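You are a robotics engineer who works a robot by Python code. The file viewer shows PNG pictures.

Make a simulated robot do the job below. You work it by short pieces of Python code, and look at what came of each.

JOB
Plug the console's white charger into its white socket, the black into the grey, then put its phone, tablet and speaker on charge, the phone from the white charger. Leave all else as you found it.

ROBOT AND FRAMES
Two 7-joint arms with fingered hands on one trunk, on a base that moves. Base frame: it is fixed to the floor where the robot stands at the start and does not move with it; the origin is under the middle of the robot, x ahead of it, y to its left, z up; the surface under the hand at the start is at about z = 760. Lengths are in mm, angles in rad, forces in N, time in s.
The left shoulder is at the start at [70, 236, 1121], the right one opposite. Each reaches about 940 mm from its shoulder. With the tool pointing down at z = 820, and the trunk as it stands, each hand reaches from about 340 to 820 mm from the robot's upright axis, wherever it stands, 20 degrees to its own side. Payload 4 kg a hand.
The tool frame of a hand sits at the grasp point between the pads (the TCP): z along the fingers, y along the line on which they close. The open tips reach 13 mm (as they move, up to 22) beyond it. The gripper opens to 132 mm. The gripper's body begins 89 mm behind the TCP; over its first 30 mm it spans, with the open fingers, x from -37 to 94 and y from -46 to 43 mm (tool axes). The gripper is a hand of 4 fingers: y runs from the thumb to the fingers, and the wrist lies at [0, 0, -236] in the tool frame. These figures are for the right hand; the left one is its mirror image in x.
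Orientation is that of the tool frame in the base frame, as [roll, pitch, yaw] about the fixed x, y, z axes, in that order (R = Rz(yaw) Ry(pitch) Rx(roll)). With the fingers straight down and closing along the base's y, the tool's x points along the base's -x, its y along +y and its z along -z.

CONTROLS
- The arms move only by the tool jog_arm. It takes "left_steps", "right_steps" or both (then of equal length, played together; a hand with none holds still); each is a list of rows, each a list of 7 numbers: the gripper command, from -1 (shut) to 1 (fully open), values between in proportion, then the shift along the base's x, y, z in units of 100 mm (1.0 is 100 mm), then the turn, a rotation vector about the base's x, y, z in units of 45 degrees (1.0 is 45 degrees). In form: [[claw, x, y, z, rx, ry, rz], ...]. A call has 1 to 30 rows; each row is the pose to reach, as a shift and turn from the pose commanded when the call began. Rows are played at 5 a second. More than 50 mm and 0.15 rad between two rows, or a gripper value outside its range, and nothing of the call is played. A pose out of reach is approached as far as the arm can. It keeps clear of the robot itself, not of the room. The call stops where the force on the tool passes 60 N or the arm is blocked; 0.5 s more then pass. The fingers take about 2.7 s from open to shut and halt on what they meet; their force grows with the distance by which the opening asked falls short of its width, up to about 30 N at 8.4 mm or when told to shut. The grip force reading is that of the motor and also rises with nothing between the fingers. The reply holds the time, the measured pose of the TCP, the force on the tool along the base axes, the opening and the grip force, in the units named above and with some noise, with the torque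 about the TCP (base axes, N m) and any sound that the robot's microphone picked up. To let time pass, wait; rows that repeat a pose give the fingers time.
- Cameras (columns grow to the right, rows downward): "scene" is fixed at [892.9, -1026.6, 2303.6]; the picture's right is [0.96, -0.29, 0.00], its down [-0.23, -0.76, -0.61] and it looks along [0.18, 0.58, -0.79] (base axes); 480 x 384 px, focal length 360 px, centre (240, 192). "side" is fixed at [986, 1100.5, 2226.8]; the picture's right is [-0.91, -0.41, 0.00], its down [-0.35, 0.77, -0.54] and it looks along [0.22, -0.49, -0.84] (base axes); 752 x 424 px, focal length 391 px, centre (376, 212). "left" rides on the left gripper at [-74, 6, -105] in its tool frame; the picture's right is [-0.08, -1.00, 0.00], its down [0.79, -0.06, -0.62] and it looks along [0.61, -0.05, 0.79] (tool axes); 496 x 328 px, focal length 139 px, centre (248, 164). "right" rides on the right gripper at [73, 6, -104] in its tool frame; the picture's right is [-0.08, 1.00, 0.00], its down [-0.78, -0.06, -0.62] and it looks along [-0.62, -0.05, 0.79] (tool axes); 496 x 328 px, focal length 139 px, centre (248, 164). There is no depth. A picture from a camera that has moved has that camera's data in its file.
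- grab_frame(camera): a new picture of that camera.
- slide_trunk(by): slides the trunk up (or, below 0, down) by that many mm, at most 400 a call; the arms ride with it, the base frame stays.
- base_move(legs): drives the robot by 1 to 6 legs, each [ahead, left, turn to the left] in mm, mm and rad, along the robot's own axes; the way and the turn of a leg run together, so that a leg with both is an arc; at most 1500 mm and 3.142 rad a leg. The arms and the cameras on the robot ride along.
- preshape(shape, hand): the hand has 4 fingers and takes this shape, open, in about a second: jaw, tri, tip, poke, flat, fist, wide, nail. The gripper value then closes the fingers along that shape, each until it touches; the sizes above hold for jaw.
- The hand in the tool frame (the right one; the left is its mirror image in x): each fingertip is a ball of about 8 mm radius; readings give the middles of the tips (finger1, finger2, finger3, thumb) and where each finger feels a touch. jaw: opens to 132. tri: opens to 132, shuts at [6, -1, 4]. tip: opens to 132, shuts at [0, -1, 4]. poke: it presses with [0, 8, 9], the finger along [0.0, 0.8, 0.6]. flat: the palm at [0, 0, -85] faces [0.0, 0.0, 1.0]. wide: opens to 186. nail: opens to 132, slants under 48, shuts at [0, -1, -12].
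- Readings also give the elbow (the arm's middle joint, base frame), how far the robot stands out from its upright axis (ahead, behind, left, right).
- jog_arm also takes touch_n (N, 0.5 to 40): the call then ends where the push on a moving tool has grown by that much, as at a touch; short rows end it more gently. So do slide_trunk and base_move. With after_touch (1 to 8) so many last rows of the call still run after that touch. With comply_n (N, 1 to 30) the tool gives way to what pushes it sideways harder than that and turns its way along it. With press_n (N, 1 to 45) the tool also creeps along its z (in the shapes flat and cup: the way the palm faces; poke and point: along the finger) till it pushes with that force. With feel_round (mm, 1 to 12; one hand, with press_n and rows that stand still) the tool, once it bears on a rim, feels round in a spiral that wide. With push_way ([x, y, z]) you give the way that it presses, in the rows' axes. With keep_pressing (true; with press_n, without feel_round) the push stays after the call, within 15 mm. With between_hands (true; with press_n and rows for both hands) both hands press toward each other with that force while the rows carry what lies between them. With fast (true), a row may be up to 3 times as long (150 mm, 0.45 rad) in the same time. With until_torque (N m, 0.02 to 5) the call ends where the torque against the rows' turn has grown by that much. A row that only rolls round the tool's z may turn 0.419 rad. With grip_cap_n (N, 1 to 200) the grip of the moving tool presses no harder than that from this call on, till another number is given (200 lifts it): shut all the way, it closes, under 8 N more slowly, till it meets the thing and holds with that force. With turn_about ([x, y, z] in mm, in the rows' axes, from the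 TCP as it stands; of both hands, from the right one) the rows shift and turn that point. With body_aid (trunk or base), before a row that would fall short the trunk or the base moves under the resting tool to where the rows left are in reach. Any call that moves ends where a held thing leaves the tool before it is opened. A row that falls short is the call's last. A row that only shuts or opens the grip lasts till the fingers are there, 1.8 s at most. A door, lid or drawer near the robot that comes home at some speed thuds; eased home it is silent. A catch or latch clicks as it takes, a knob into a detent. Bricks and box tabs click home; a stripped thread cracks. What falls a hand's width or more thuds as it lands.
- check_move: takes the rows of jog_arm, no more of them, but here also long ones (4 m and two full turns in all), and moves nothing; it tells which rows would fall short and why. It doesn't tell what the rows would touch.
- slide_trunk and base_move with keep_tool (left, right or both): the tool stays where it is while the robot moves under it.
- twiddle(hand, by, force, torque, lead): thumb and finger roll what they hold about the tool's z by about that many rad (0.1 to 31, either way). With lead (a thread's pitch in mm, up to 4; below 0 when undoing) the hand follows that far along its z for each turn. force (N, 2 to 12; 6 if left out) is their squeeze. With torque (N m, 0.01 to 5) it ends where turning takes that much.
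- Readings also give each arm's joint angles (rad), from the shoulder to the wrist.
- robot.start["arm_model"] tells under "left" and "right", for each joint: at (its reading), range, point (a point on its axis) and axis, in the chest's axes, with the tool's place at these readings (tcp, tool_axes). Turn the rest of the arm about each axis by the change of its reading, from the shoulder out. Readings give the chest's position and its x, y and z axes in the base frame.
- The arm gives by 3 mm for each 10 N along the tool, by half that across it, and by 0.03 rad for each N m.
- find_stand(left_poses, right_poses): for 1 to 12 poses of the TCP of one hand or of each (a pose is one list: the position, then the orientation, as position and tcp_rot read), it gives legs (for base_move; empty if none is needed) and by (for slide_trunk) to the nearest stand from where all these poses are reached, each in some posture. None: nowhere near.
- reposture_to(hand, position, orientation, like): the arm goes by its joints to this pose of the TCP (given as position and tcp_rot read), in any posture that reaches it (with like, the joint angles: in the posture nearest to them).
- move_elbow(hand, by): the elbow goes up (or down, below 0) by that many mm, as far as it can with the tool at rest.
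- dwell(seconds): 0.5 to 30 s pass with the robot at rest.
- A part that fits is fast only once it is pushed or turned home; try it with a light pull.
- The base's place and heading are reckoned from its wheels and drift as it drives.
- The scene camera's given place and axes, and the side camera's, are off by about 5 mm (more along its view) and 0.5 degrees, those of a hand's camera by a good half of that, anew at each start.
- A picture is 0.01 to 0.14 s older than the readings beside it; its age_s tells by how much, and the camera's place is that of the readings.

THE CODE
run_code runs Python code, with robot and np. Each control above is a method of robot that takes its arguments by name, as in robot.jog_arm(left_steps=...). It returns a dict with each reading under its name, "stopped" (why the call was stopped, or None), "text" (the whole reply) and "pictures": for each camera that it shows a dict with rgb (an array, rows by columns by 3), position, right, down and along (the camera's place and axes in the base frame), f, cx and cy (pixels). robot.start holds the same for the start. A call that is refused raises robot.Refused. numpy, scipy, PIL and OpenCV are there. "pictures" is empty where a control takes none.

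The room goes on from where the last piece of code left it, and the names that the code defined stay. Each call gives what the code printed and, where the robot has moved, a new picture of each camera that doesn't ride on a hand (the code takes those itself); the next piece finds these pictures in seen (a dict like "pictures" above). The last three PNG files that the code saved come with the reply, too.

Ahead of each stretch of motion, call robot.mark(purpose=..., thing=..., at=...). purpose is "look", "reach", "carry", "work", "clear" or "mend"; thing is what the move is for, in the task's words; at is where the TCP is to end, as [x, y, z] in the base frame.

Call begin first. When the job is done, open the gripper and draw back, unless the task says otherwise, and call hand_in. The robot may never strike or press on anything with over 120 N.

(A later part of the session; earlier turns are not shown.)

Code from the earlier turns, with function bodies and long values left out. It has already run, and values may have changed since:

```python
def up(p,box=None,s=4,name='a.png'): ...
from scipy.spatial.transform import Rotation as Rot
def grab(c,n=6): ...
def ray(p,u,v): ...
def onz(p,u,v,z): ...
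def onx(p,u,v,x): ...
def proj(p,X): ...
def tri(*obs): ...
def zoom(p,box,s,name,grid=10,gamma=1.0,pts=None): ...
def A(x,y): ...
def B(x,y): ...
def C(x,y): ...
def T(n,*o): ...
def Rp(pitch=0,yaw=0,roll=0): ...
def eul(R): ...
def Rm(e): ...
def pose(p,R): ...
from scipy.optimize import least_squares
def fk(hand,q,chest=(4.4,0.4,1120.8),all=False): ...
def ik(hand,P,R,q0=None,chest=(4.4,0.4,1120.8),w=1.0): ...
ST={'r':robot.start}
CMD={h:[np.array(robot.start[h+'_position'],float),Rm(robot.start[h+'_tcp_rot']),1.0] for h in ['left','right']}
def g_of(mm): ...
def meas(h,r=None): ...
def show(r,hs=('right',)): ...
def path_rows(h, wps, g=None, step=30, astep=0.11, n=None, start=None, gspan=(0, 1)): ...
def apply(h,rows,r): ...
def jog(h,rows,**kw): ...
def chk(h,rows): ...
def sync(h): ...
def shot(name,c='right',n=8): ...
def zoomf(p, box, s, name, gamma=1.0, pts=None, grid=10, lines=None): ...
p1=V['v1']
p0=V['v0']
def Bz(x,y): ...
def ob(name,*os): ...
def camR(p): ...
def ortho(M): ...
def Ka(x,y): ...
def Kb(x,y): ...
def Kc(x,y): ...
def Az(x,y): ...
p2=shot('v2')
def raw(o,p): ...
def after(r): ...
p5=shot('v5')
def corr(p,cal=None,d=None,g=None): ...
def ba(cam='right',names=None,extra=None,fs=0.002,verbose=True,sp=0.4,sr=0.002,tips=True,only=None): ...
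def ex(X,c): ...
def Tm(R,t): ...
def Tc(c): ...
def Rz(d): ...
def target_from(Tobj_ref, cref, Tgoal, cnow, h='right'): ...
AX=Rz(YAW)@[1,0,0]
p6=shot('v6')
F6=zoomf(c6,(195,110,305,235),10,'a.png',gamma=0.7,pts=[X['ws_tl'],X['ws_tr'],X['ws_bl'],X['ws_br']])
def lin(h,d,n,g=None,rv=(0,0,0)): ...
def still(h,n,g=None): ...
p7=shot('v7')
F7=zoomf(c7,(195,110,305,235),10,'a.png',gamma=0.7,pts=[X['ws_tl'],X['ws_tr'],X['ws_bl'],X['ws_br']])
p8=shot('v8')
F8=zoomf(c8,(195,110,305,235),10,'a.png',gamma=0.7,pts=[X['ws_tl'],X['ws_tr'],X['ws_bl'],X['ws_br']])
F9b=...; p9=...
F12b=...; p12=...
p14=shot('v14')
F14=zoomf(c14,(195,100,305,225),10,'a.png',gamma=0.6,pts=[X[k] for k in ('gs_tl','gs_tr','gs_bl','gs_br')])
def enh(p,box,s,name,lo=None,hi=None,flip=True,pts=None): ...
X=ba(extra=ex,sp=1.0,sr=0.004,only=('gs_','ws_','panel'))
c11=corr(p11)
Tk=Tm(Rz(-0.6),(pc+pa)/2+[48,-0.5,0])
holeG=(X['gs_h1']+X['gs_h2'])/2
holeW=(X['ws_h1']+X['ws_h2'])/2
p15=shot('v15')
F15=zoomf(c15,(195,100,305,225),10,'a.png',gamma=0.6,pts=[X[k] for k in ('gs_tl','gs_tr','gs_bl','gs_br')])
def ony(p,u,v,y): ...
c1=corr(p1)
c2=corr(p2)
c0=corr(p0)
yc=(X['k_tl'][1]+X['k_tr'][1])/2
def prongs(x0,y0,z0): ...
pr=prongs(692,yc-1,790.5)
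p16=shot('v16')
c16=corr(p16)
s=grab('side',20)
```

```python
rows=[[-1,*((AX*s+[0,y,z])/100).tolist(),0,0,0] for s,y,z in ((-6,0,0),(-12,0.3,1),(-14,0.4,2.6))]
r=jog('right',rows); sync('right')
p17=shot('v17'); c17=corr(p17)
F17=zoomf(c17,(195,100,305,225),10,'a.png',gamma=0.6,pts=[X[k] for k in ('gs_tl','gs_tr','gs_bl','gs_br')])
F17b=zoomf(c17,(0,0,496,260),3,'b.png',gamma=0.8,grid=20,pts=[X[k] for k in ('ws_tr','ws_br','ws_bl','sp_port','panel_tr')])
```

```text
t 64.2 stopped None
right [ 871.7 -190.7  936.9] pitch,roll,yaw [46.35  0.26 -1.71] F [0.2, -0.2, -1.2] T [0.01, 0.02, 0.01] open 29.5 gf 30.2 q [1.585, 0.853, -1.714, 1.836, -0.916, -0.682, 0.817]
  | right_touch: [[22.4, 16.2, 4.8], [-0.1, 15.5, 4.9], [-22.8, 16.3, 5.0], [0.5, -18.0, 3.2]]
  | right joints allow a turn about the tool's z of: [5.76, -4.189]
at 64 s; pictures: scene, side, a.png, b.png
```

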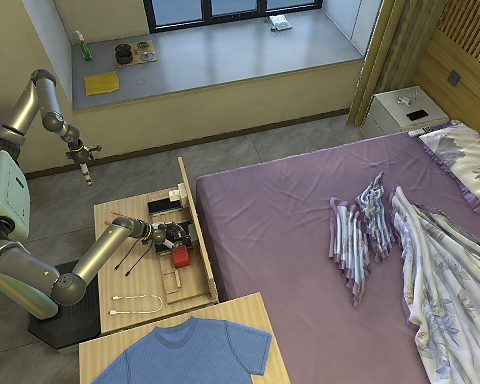

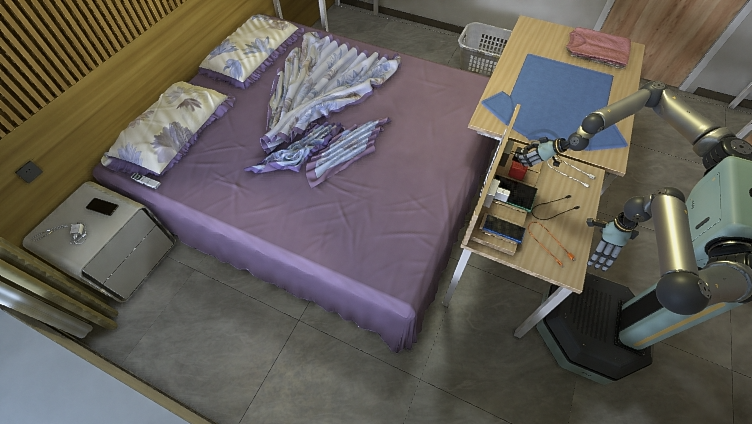

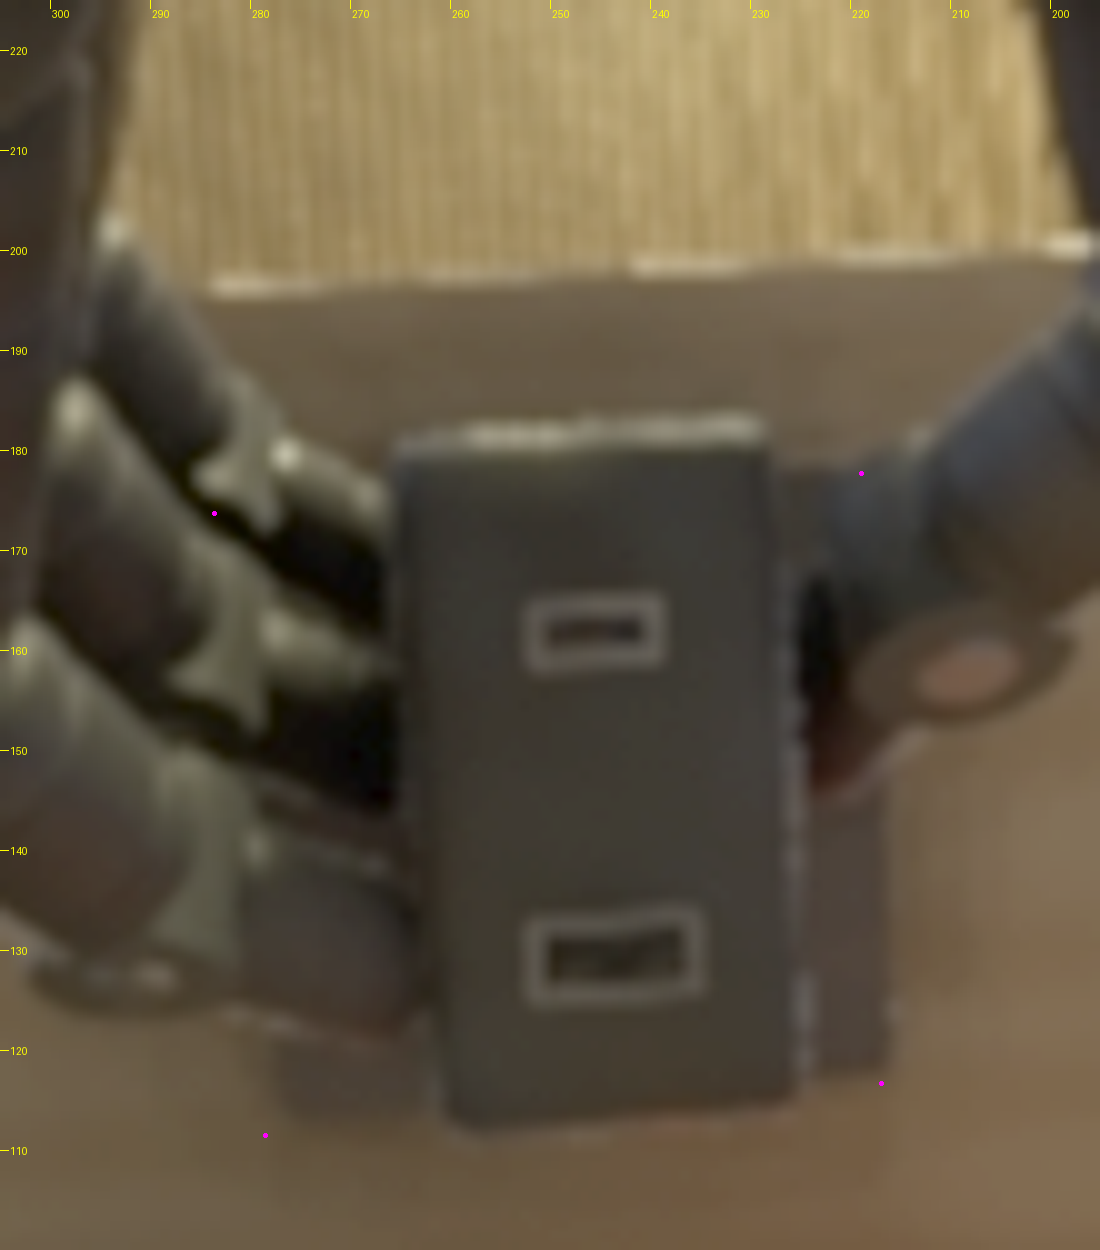

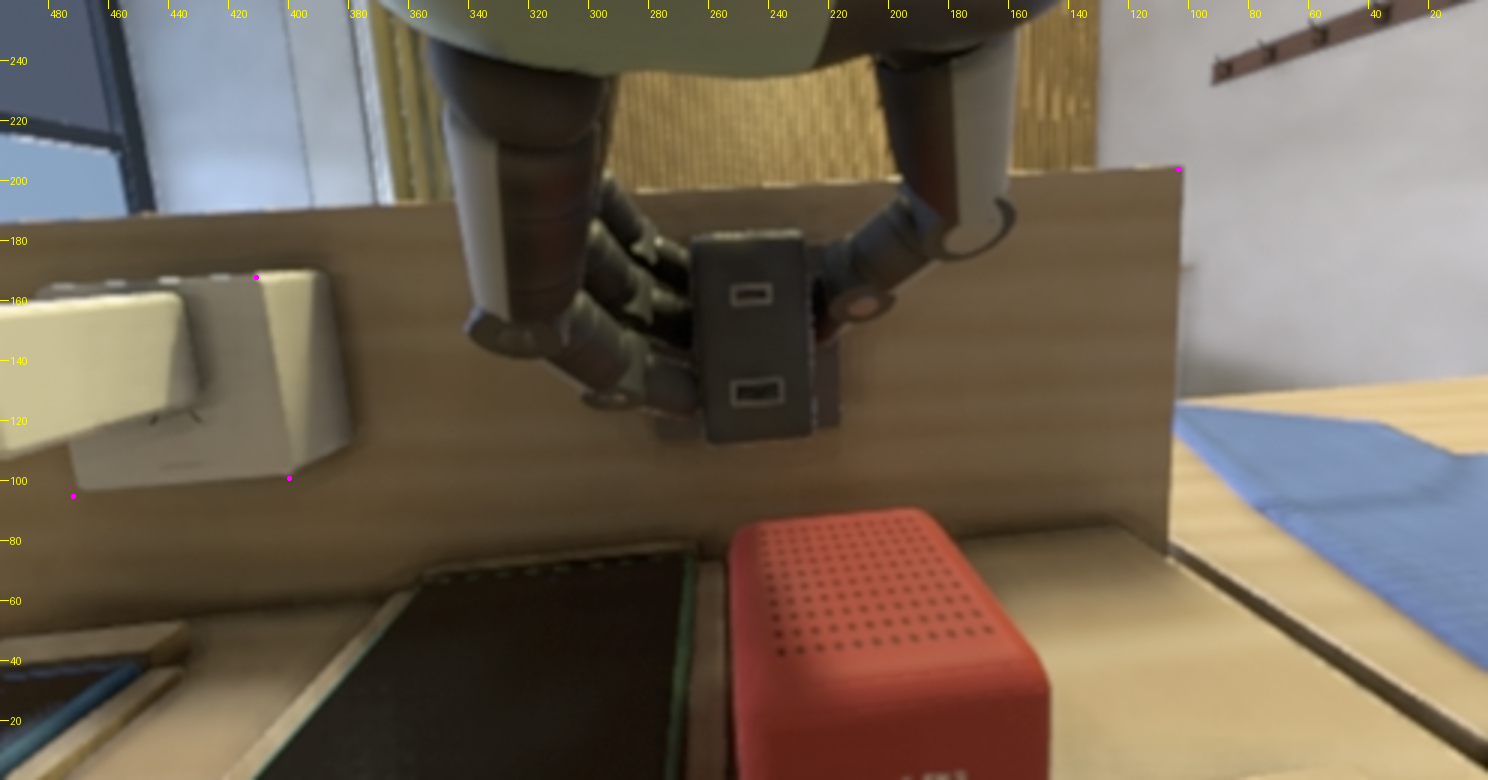

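```python
def pnp(p,obs,sp=1.2,sr=0.004,px=0.5):
    def f(d):
        c=corr(p,d=d); return np.concatenate([d[:3]/sp,d[3:]/sr]+[(proj(c,X[n] if isinstance(n,str) else n)-np.array(o[1:]))/px for n,o in obs])
    s=least_squares(f,np.zeros(6),loss='soft_l1'); p['d']=s.x
    print('pnp',s.x[:3].round(2),np.degrees(s.x[3:]).round(2),(s.fun[6:]*px).round(1)); return corr(p)
c17=pnp(p17,[('ws_tr',F17b(257,272)),('ws_br',F17b(292,474)),('ws_bl',F17b(79,491)),('panel_tr',F17b(1184,166)),('gs_br',F17(893,1070)),('gs_bl',F17(280,1118))])
Tn=Tc(c17)@np.linalg.inv(Tc(c11))@Tk; tip=Tn[:3,3]+Tn[:3,0]*17+[0,-0.25,0]; d=holeG-tip; print('hole - tip',d.round(2),Rot.from_matrix(Tn[:3,:3]).as_euler('xyz',degrees=True))
```

```text
pnp [ 1.03 -1.04  0.66] [ 0.25  0.11 -0.05] [-0.6 -0.1 -0.3  0.2  0.4 -0.   0.1  0.3  0.1 -0.1  0.5 -0.4]
hole - tip [ 2.18 -0.91 -0.25] [ 0.02472815  0.11337082 -1.14197004]
at 64 s; pictures: none, as the robot has not moved
```

```python
rows=[[-1,*((AX*s+[0,-0.6,-0.2])/100).tolist(),0,0,0] for s in (0.8,2,3.5,5,6.5,8,10,12)]
r=jog('right',rows,touch_n=7)
```

```text
t 65.9 stopped stopped in row 6 (right hand): the force on the tool changed by as much as was asked; the commanded pose now lies on the row's line, as far along as the tool got
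right [ 874.3 -192.4  935.2] pitch,roll,yaw [46.35  0.26 -1.71] F [-2.3, -0.7, -1.6] T [0.03, 0.0, 0.05] open 29.5 gf 29.7 q [1.58, 0.852, -1.712, 1.824, -0.908, -0.681, 0.805]
  | right_touch: [[22.9, 15.8, 5.4], [-1.1, 15.7, 5.6], [-23.9, 15.5, 4.7], [0.4, -16.9, 3.5]]
  | right joints allow a turn about the tool's z of: [2.443, -4.189]
  | stopped in row 6 (right hand): the force on the tool changed by as much as was asked; the commanded pose now lies on the row's line, as far along as the tool got
at 66 s; pictures: scene, side
```

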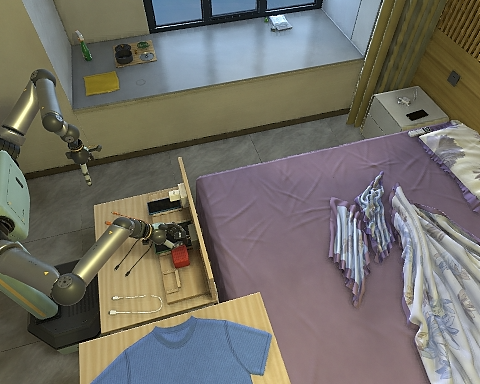

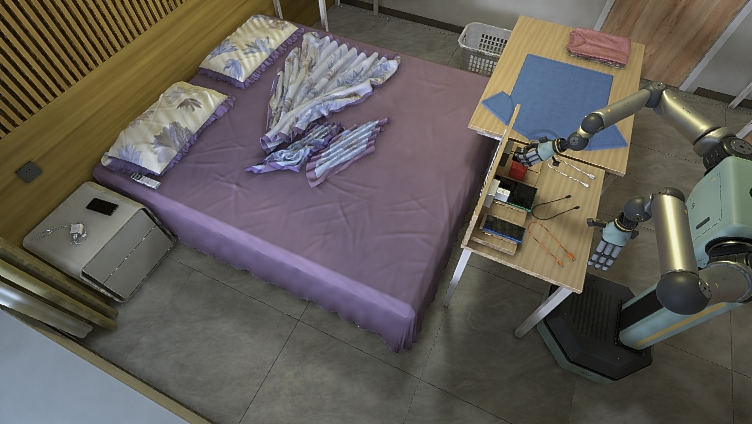

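```python
rows=[[-1,0,y/100,0,0,0,0] for y in (0,0,0,0.7,1.4,2.1,2.1,1.4,0.7,0,-0.7,-1.4,-1.4,-0.7,0,0.3,0.3)]
r=jog('right',rows,press_n=22,push_way=AX.tolist()); sync('right')
p18=shot('v18'); c18=corr(p18)
F18=zoomf(c18,(195,100,305,225),10,'a.png',gamma=0.6,pts=[X[k] for k in ('gs_tl','gs_tr','gs_bl','gs_br')])
s=grab('scene',20); zoom(s,(178,222,200,246),36,'b.png',gamma=0.6)
s=grab('side',20); zoom(s,(502,138,526,164),36,'c.png',gamma=0.6)
```

```text
t 69.5 stopped None
right [ 876.  -191.9  935.2] pitch,roll,yaw [46.18  0.34 -1.8 ] F [-22.7, -1.2, 1.8] T [0.01, 0.07, -0.01] open 30.0 gf 29.8 q [1.573, 0.843, -1.707, 1.805, -0.904, -0.672, 0.794]
  | right_touch: [[23.4, 16.0, 5.7], [-0.7, 16.4, 4.4], [-23.0, 15.9, 5.2], [-0.8, -17.8, 3.5]]
  | right joints allow a turn about the tool's z of: [5.585, -4.189]
at 69 s; pictures: scene, side, a.png, b.png, c.png
```

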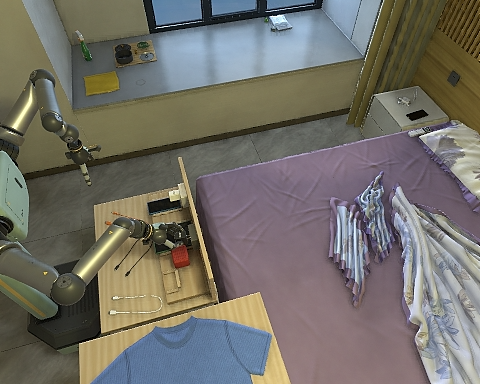

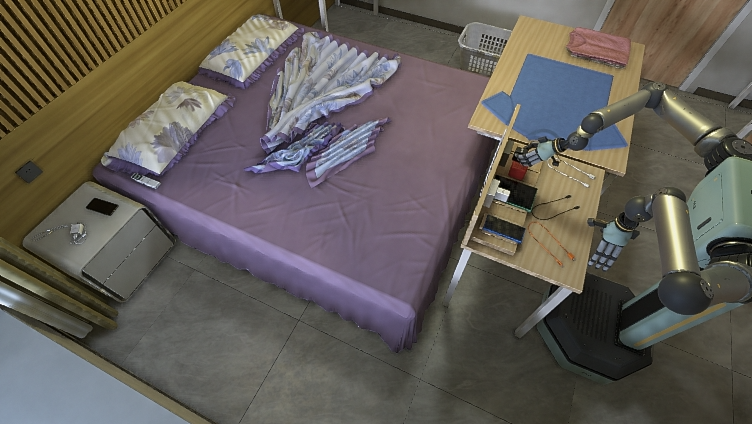

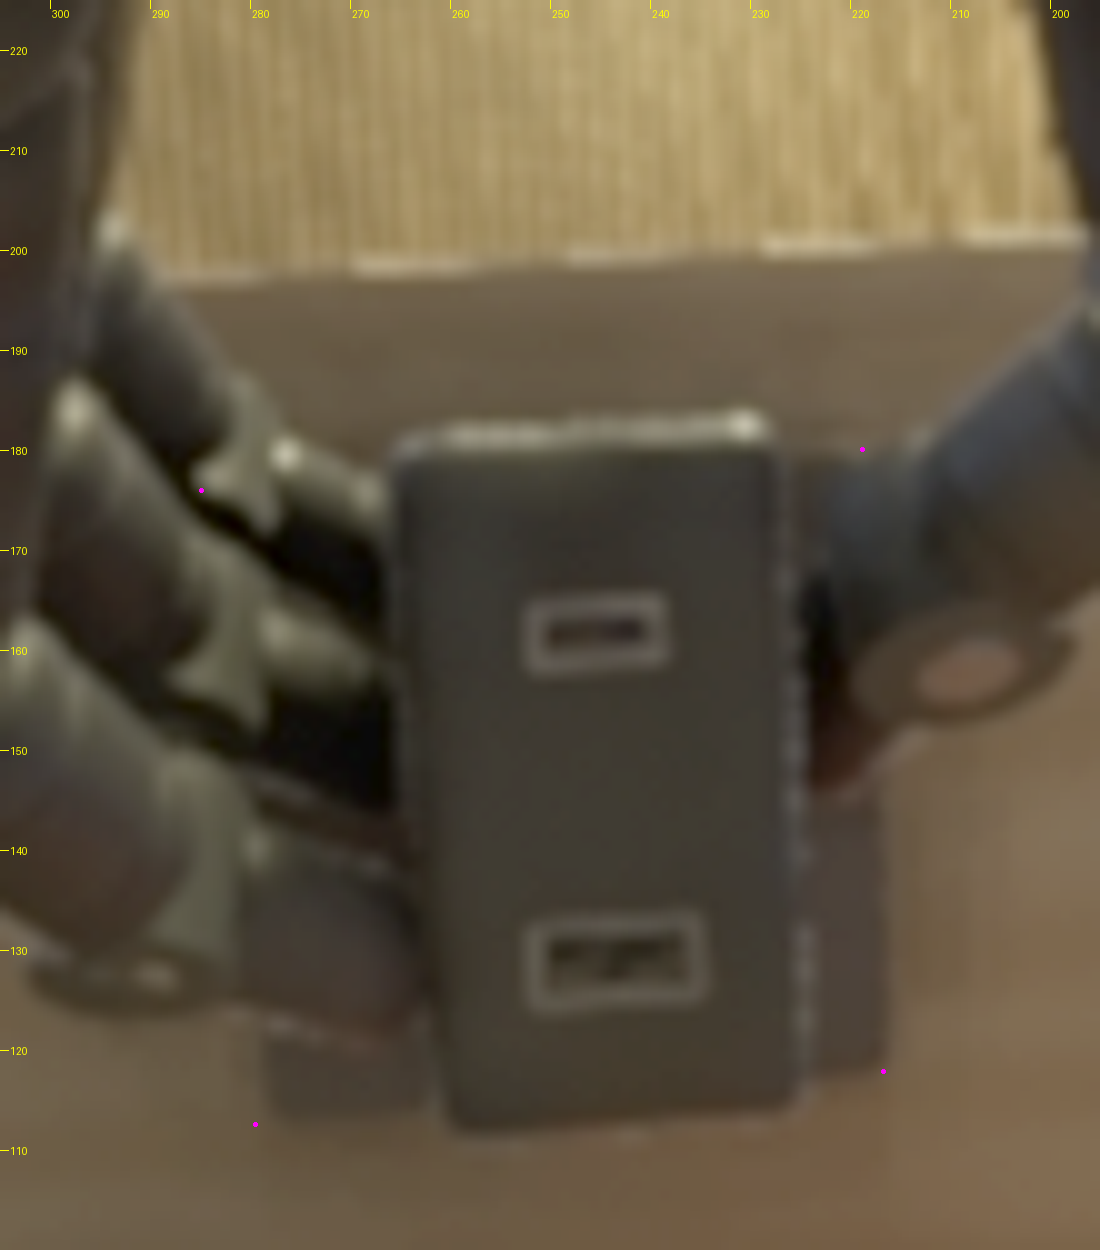

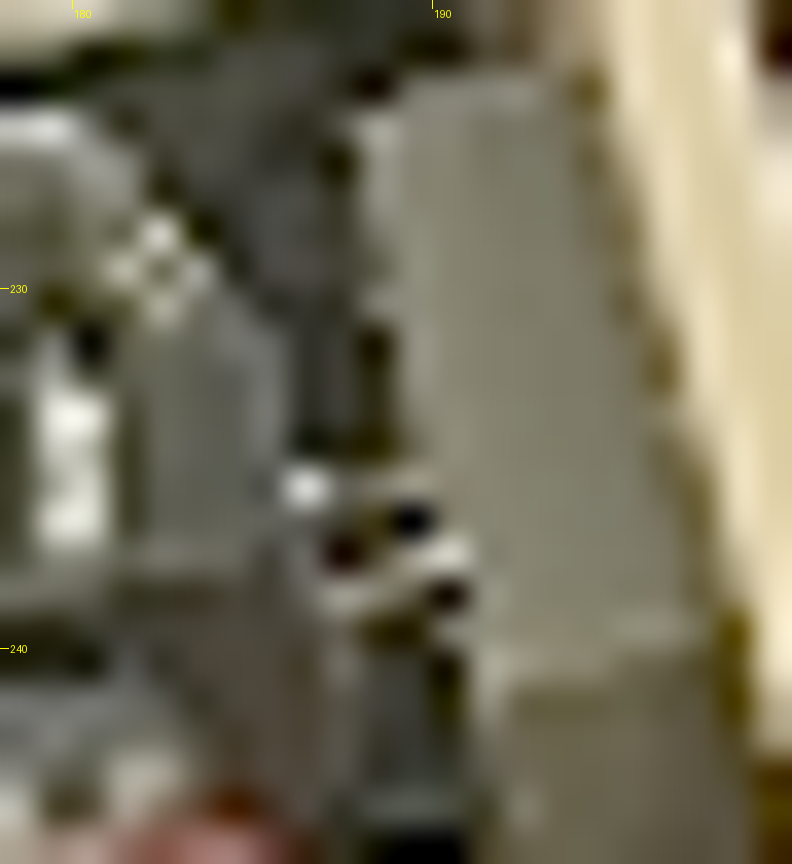

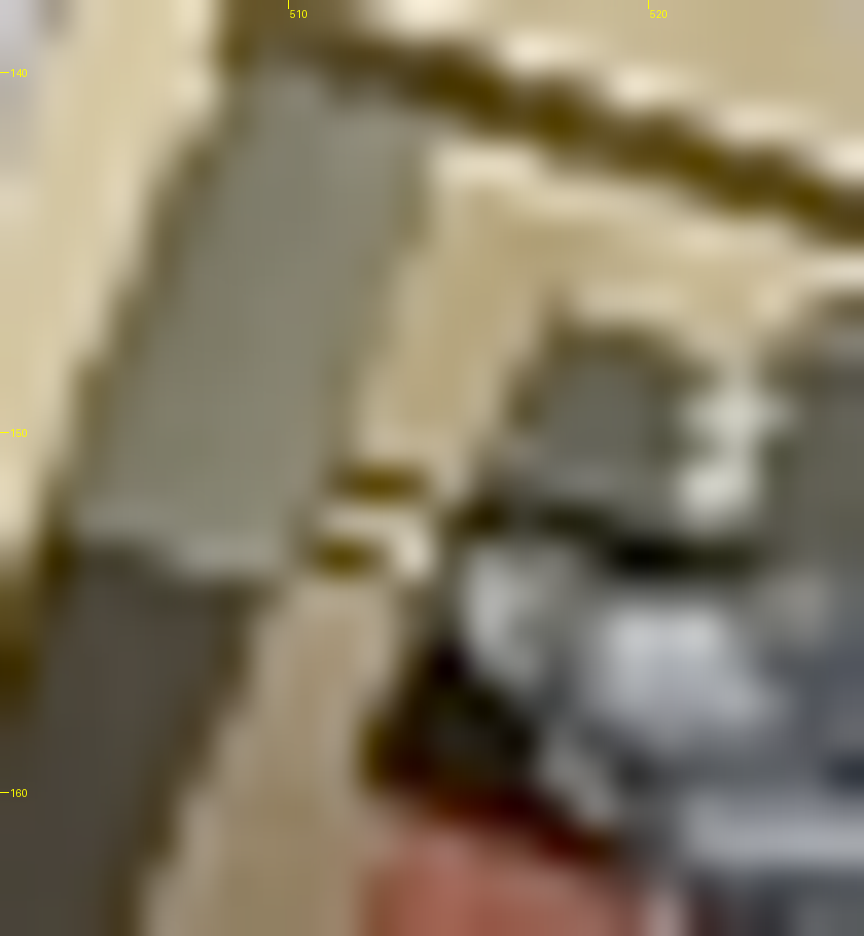

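```python
rows=[[-1,*((AX*s+[0,y,z])/100).tolist(),0,0,0] for s,y,z in ((-5,0,0),(-9,-0.2,0.3),(-9,-0.3,0.6))]
r=jog('right',rows); sync('right')
r=jog('right',still('right',4),press_n=28,feel_round=2.5,push_way=AX.tolist()); sync('right')
p19=shot('v19'); c19=corr(p19)
F19=zoomf(c19,(195,100,305,225),10,'a.png',gamma=0.6,pts=[X[k] for k in ('gs_tl','gs_tr','gs_bl','gs_br')])
s=grab('scene',20); zoom(s,(178,222,200,246),36,'b.png',gamma=0.6)
s=grab('side',20); zoom(s,(502,138,526,164),36,'c.png',gamma=0.6)
```

```text
t 70.1 stopped None
right [ 875.5 -190.8  934.1] pitch,roll,yaw [46.47  0.42 -2.06] F [-5.9, -0.9, 0.3] T [-0.02, -0.01, 0.0] open 29.9 gf 30.2 q [1.569, 0.853, -1.703, 1.826, -0.906, -0.688, 0.805]
  | right_touch: [[22.6, 16.6, 5.5], [-0.7, 15.8, 5.4], [-23.1, 15.7, 3.9], [-0.9, -18.1, 3.4]]
  | right joints allow a turn about the tool's z of: [2.443, -4.189]
t 76.5 stopped stopped in row 4 (right hand): it sank and bears again, or is held from two sides; the commanded pose is now the measured one
right [ 889.9 -191.   935.1] pitch,roll,yaw [43.37  0.48 -1.18] F [-7.2, -3.2, -0.3] T [-0.06, -0.15, -0.01] open 29.9 gf 29.9 q [1.569, 0.81, -1.669, 1.724, -0.949, -0.599, 0.77]
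  | left_mean force: [-0.03, -0.16, -0.07]
  | right_mean force: [-7.3, -0.58, -0.82]
  | right_touch: [[23.0, 15.8, 5.0], [0.6, 16.9, 5.2], [-22.5, 15.2, 3.2], [0.1, -18.0, 2.5]]
  | right joints allow a turn about the tool's z of: [2.443, -4.189]
  | the right tool went since the first touch: [16.1, 1.1, -0.1]
  | heard: snap
  | stopped in row 4 (right hand): it sank and bears again, or is held from two sides; the commanded pose is now the measured one
at 76 s; pictures: scene, side, a.png, b.png, c.png
```

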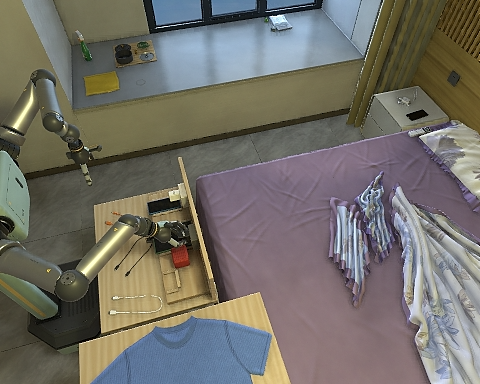

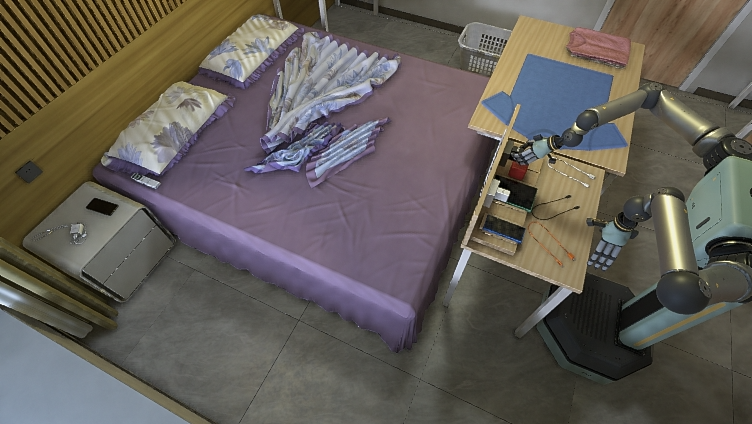

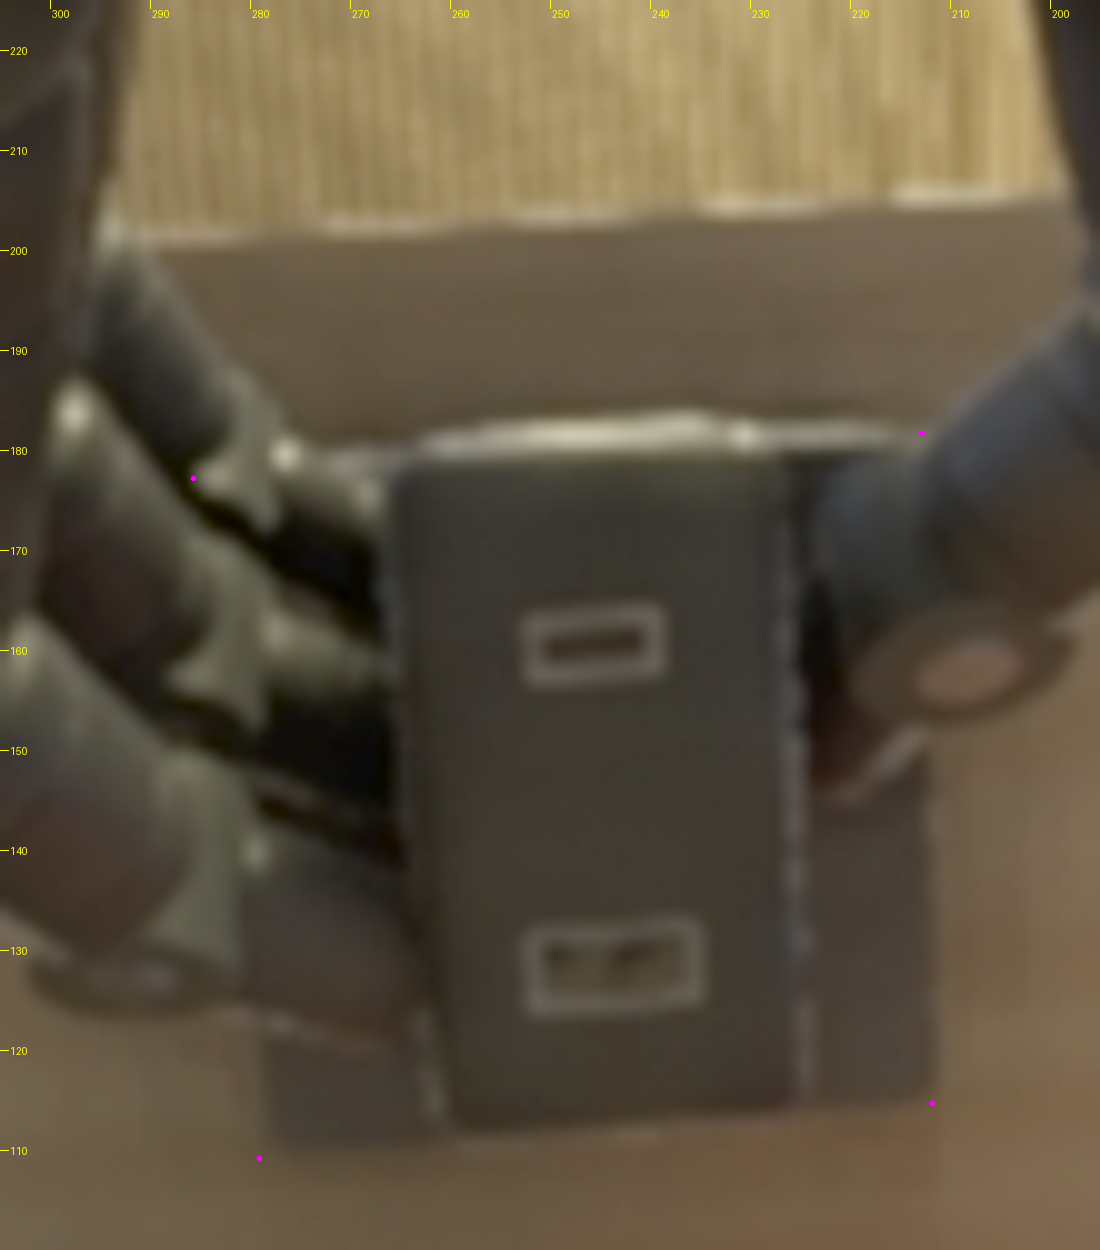

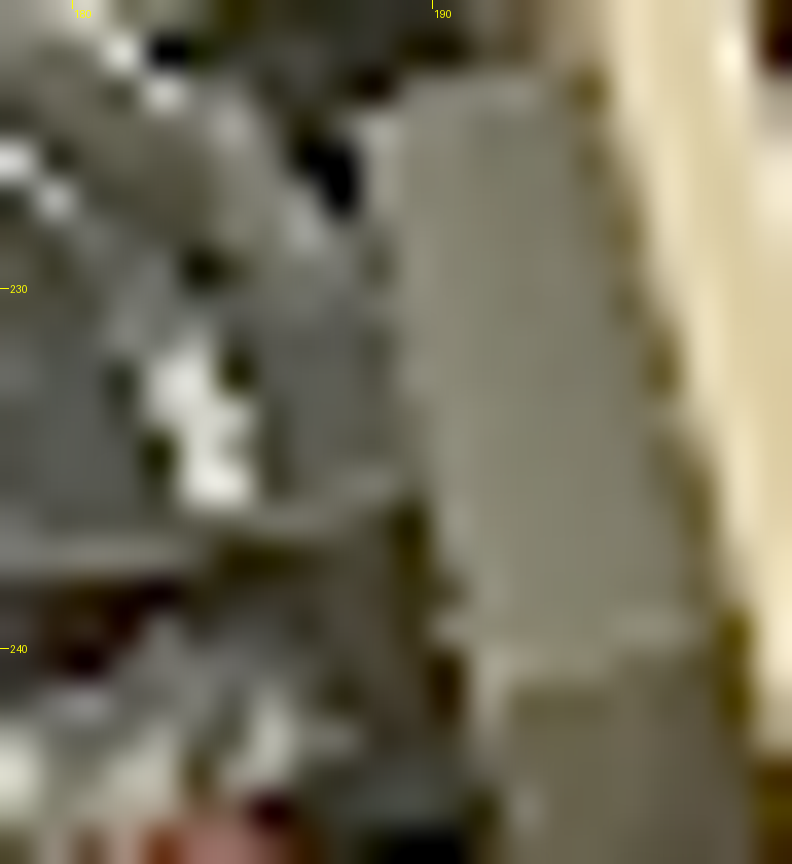

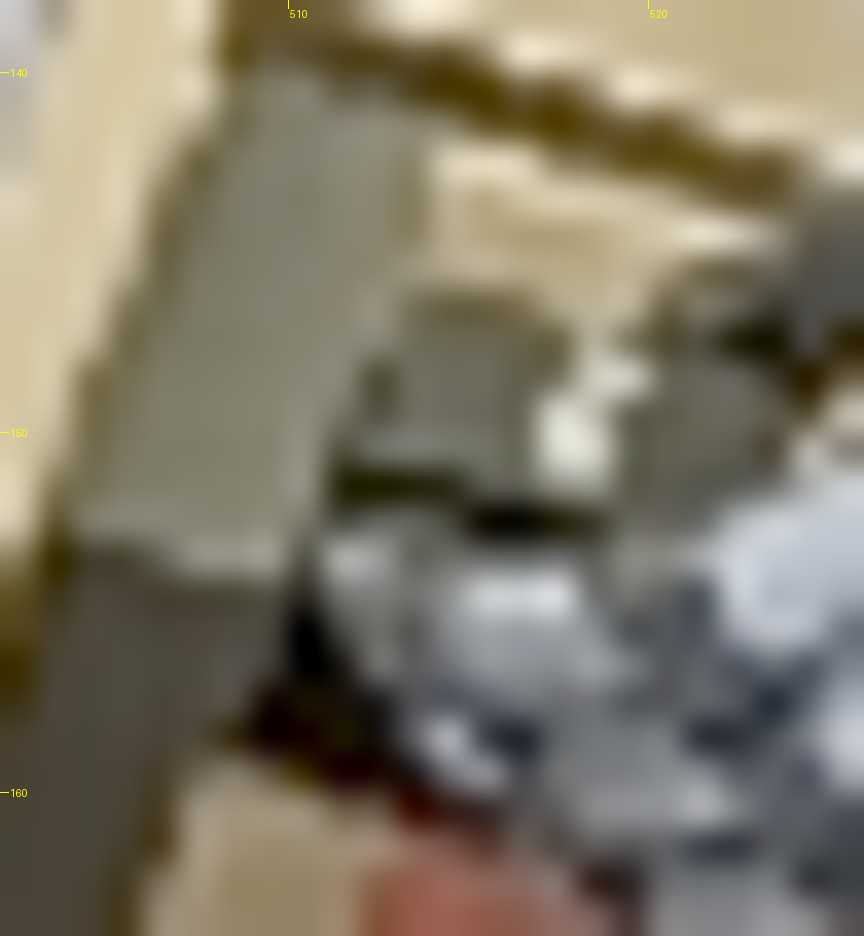

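```python
robot.mark(purpose='clear',thing='black charger',at=[810,-200,935])
P_,R_=CMD['right'][:2]
g=g_of(52)
r=jog('right',[[g,-0.02,0,0,0,0,0]]*2+[[g,x/100,y/100,0,0,0,0] for x,y in ((-8,0),(-25,0),(-48,-2),(-68,-7),(-78,-10))])
sync('right')
p20=shot('v20'); c20=corr(p20)
F20=zoomf(c20,(205,105,315,205),11,'a.png',gamma=0.6,pts=[X[k] for k in ('gs_tl','gs_tr','gs_bl','gs_br')])
F20b=zoomf(c20,(0,0,496,260),3,'b.png',gamma=0.8,grid=20,pts=[X[k] for k in ('ws_tr','ws_br','ws_bl','sp_port','panel_tr')])
c0=corr(p0)
W0=zoom(c0,(135,85,205,135),18,'c.png')
```

```text
t 78.3 stopped None
right [ 814.1 -199.3  933. ] pitch,roll,yaw [43.38  0.57 -1.1 ] F [0.1, 0.1, -0.7] T [0.01, 0.0, -0.01] open 52.8 gf 0.0 q [1.564, 0.953, -1.667, 2.014, -1.037, -0.691, 0.913]
  | right joints allow a turn about the tool's z of: [2.094, -4.189]
at 78 s; pictures: scene, side, a.png, b.png, c.png
```

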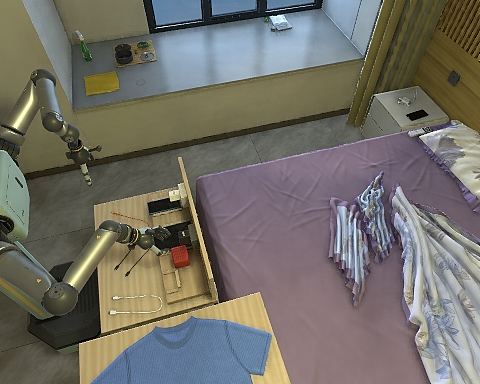

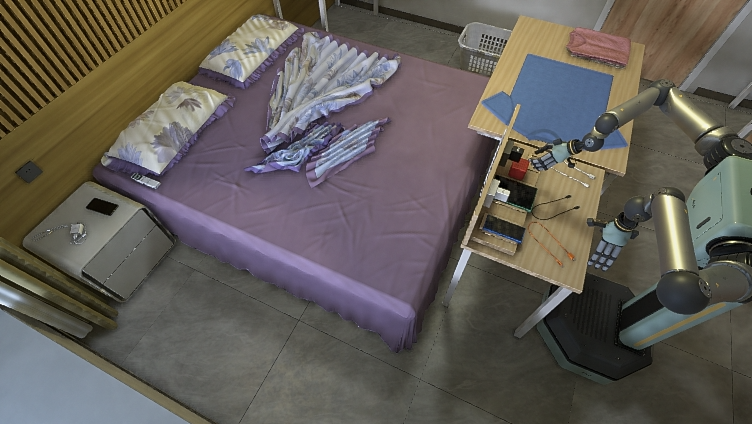

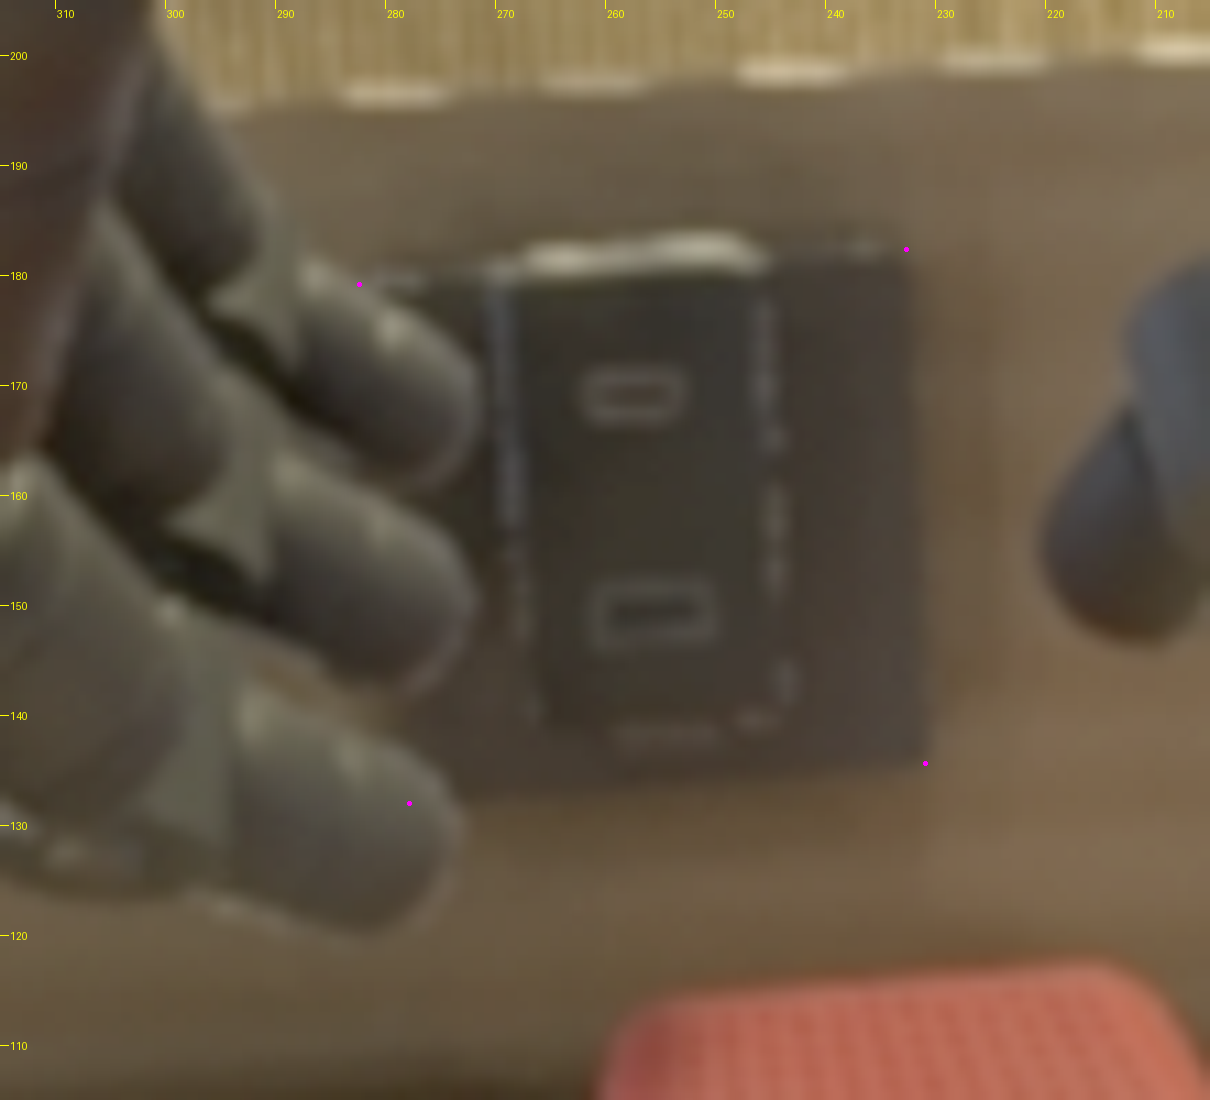

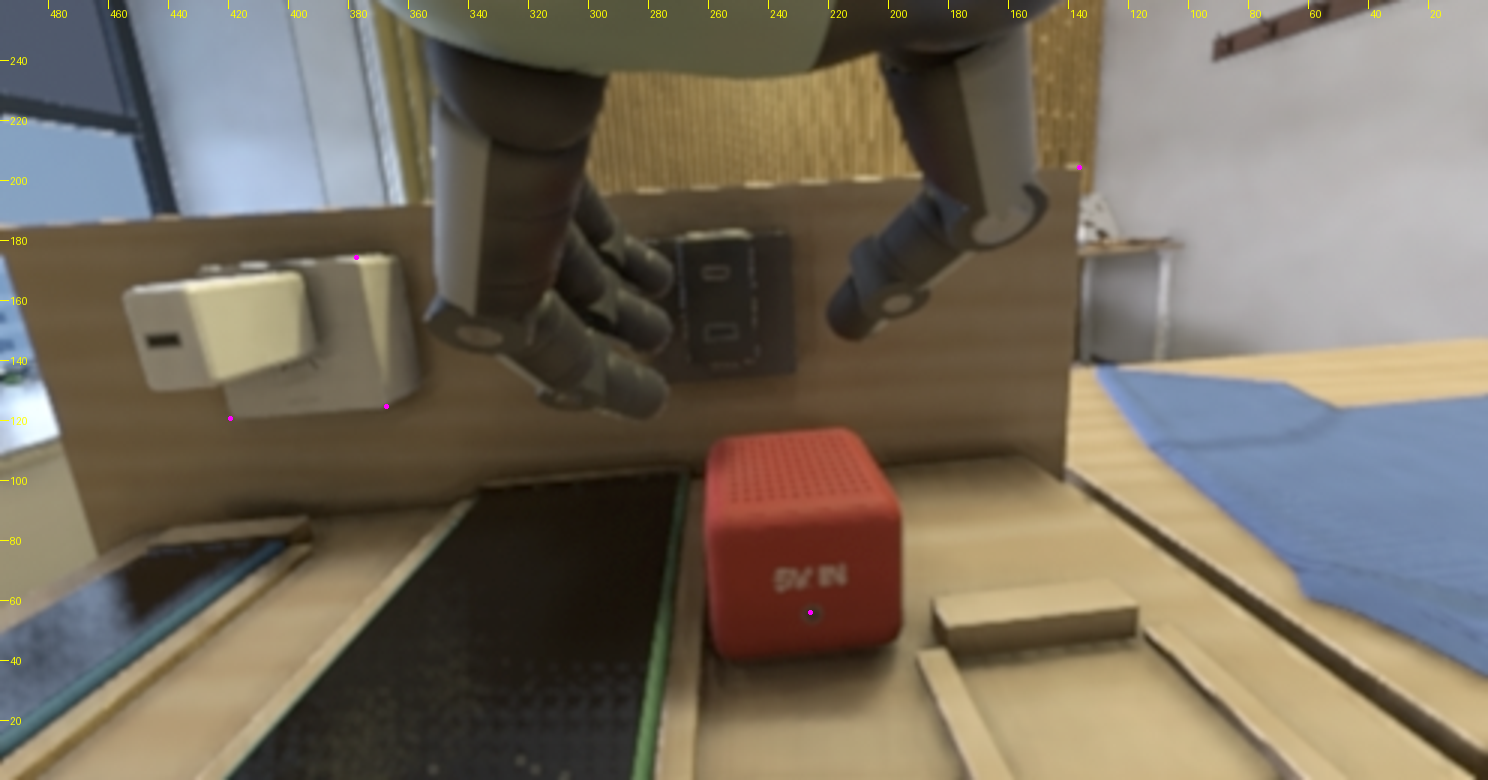

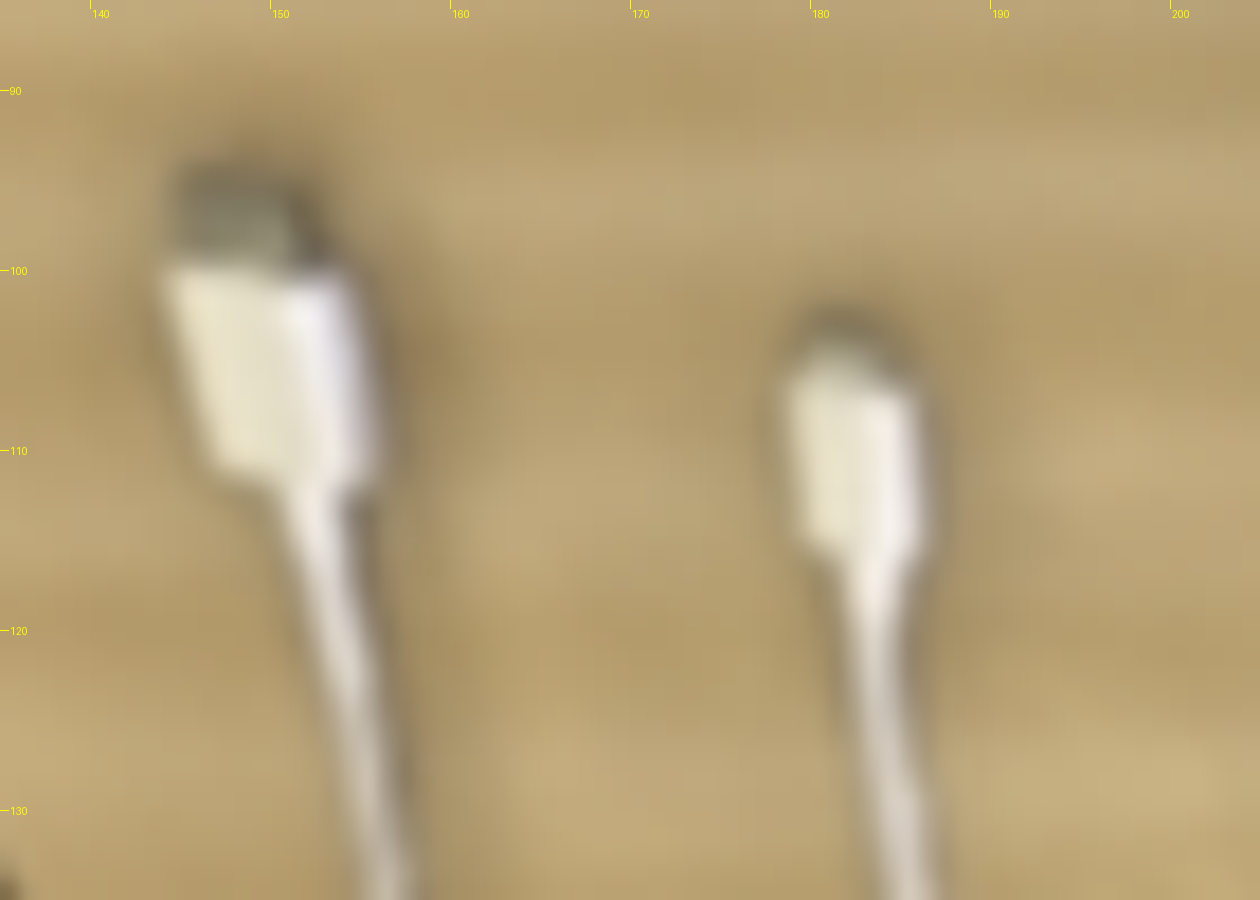

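```python
ob('wc_port',raw(F20b(163,341),p20)); ob('sp_port',raw(F20b(811,614),p20)); ob('ws_br',raw(F20b(388,408),p20)); ob('ws_bl',raw(F20b(231,419),p20)); ob('ws_tr',raw(F20b(357,254),p20))
ob('gs_br',raw(F20(930,765),p20)); ob('gs_tr',raw(F20(910,250),p20)); ob('panel_tr',raw(F20b(1082,167),p20))
def Wz(x,y): return 135+x/18,85+y/18
a=onz(c0,*Wz(845,375),765); b=onz(c0,*Wz(868,555),765); t=onz(c0,*Wz(840,310),765)
print('small: shoulder',a.round(1),'tail',b.round(1),'tip',t.round(1),'dir',np.degrees(np.arctan2(*(a-b)[1::-1])))
cc=onz(c0,*Wz(905,880),763); print('cord dir',np.degrees(np.arctan2(*(a-cc)[1::-1])))
a2=onz(c0,*Wz(252,272),766); b2=onz(c0,*Wz(295,480),766); print('A',a2.round(1),b2.round(1))
pts=[onz(c0,*Wz(868,555),762)]+[onz(corr(p9),*F9b(x,y)[1:],762) for x,y in ((990,775),(935,605),(890,490),(888,440),(945,424),(1000,435),(1070,490),(1180,605),(1330,775))]+[b2]
print(np.round(pts),'length',np.linalg.norm(np.diff(pts,axis=0),axis=1).sum())
mid=(a+b)/2; yawp=np.degrees(np.arctan2(*(a-b)[1::-1]))%360
rows=path_rows('right',[([740,-230,930],Rp(25,30)),([600,-285,900],Rp(0,125)),([mid[0],mid[1],835],Rp(0,yawp))],g=g_of(30),step=35,astep=0.125)
print(len(rows),np.abs(np.diff(np.array([[0]*7]+rows)[:,4:],axis=0)).max()*np.pi/4); chk('right',rows)
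```

```text
small: shoulder [ 533.4 -298.9  765. ] tail [ 553.7 -303.7  765. ] tip [ 526.6 -296.9  765. ] dir 166.6362307527124
cord dir 165.40498177123345
A [ 517.7 -360.2  766. ] [ 540.  -366.9  766. ]
[[ 555. -305.  762.]
 [ 579. -310.  762.]
 [ 619. -320.  762.]
 [ 677. -331.  762.]
 [ 721. -349.  762.]
 [ 733. -389.  762.]
 [ 715. -409.  762.]
 [ 664. -404.  762.]
 [ 609. -388.  762.]
 [ 572. -375.  762.]
 [ 540. -367.  766.]] length 422.42144160369503
30 0.10146114899666893
check: every row is in reach
right fingertips at the last pose, as now bent (base frame): [[558.0, -341.0, 831.0], [536.0, -335.0, 831.0], [514.0, -330.0, 831.0], [552.0, -267.0, 833.0]]
at 78 s; pictures: scene, side
```

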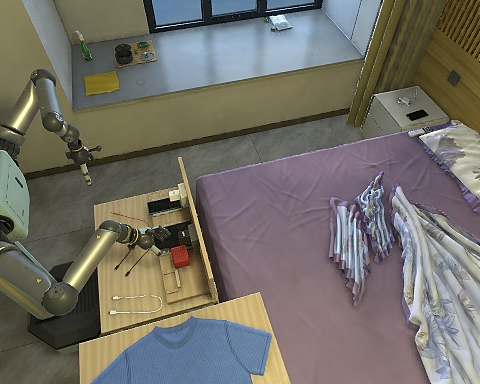

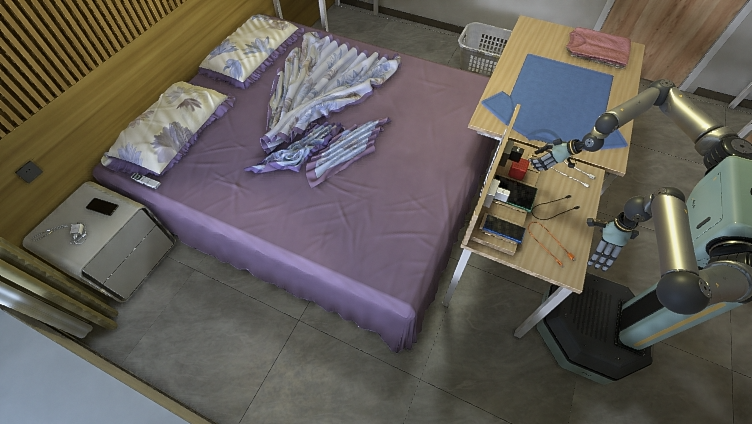

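```python
robot.mark(purpose='reach',thing='white cable, phone end',at=[543,-301,765])
r=robot.preshape(shape='nail',hand='right'); ST['r']=r; show(r); CMD['right'][2]=1.0; print(r['right_fingertips'])
rows=path_rows('right',[([740,-230,930],Rp(25,30)),([600,-285,900],Rp(0,125)),([mid[0],mid[1],815],Rp(0,166))],g=g_of(24),n=26,gspan=(0.1,0.85))
r=jog('right',rows); print(r['right_fingertips'])
p21=shot('v21'); c21=corr(p21)
tips=[p21['P']+p21['R']@np.array(t) for t in r['right_fingertips']]; print(np.round(tips,1))
F21=zoomf(c21,(200,70,300,180),11,'a.png',gamma=0.9,pts=[a,b]+tips)
F21b=zoomf(c21,(0,0,496,260),3,'b.png',gamma=0.8,grid=20)
```

```text
t 79.2 stopped None
right [ 814.2 -199.3  933.3] pitch,roll,yaw [43.38  0.57 -1.1 ] F [-0.4, 1.4, -0.2] T [-0.02, -0.01, 0.02] open 131.0 gf 0.1 q [1.564, 0.953, -1.667, 2.014, -1.038, -0.689, 0.913]
[[22.4, 99.7, -10.0], [0.5, 73.1, 6.2], [-23.2, 99.1, -9.0], [0.1, -71.2, 4.4]]
t 84.9 stopped None
right [ 543.1 -302.2  815.6] pitch,roll,yaw [ 1.7000e-01 -1.5000e-01  1.6602e+02] F [-0.6, 0.5, 0.6] T [0.0, -0.03, -0.01] open 23.5 gf 0.0 q [1.871, 1.236, -2.222, 2.238, -1.216, -0.147, -1.955]
  | right joints allow a turn about the tool's z of: [4.887, -1.047]
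[[23.7, 102.1, -12.0], [0.1, 20.0, -11.3], [-23.8, 98.2, -8.0], [0.0, -22.4, -12.6]]
[[ 541.5 -407.   827.3]
 [ 538.4 -321.7  826.8]
 [ 496.3 -391.8  823.4]
 [ 548.5 -280.5  828.3]]
at 85 s; pictures: scene, side, a.png, b.png
```

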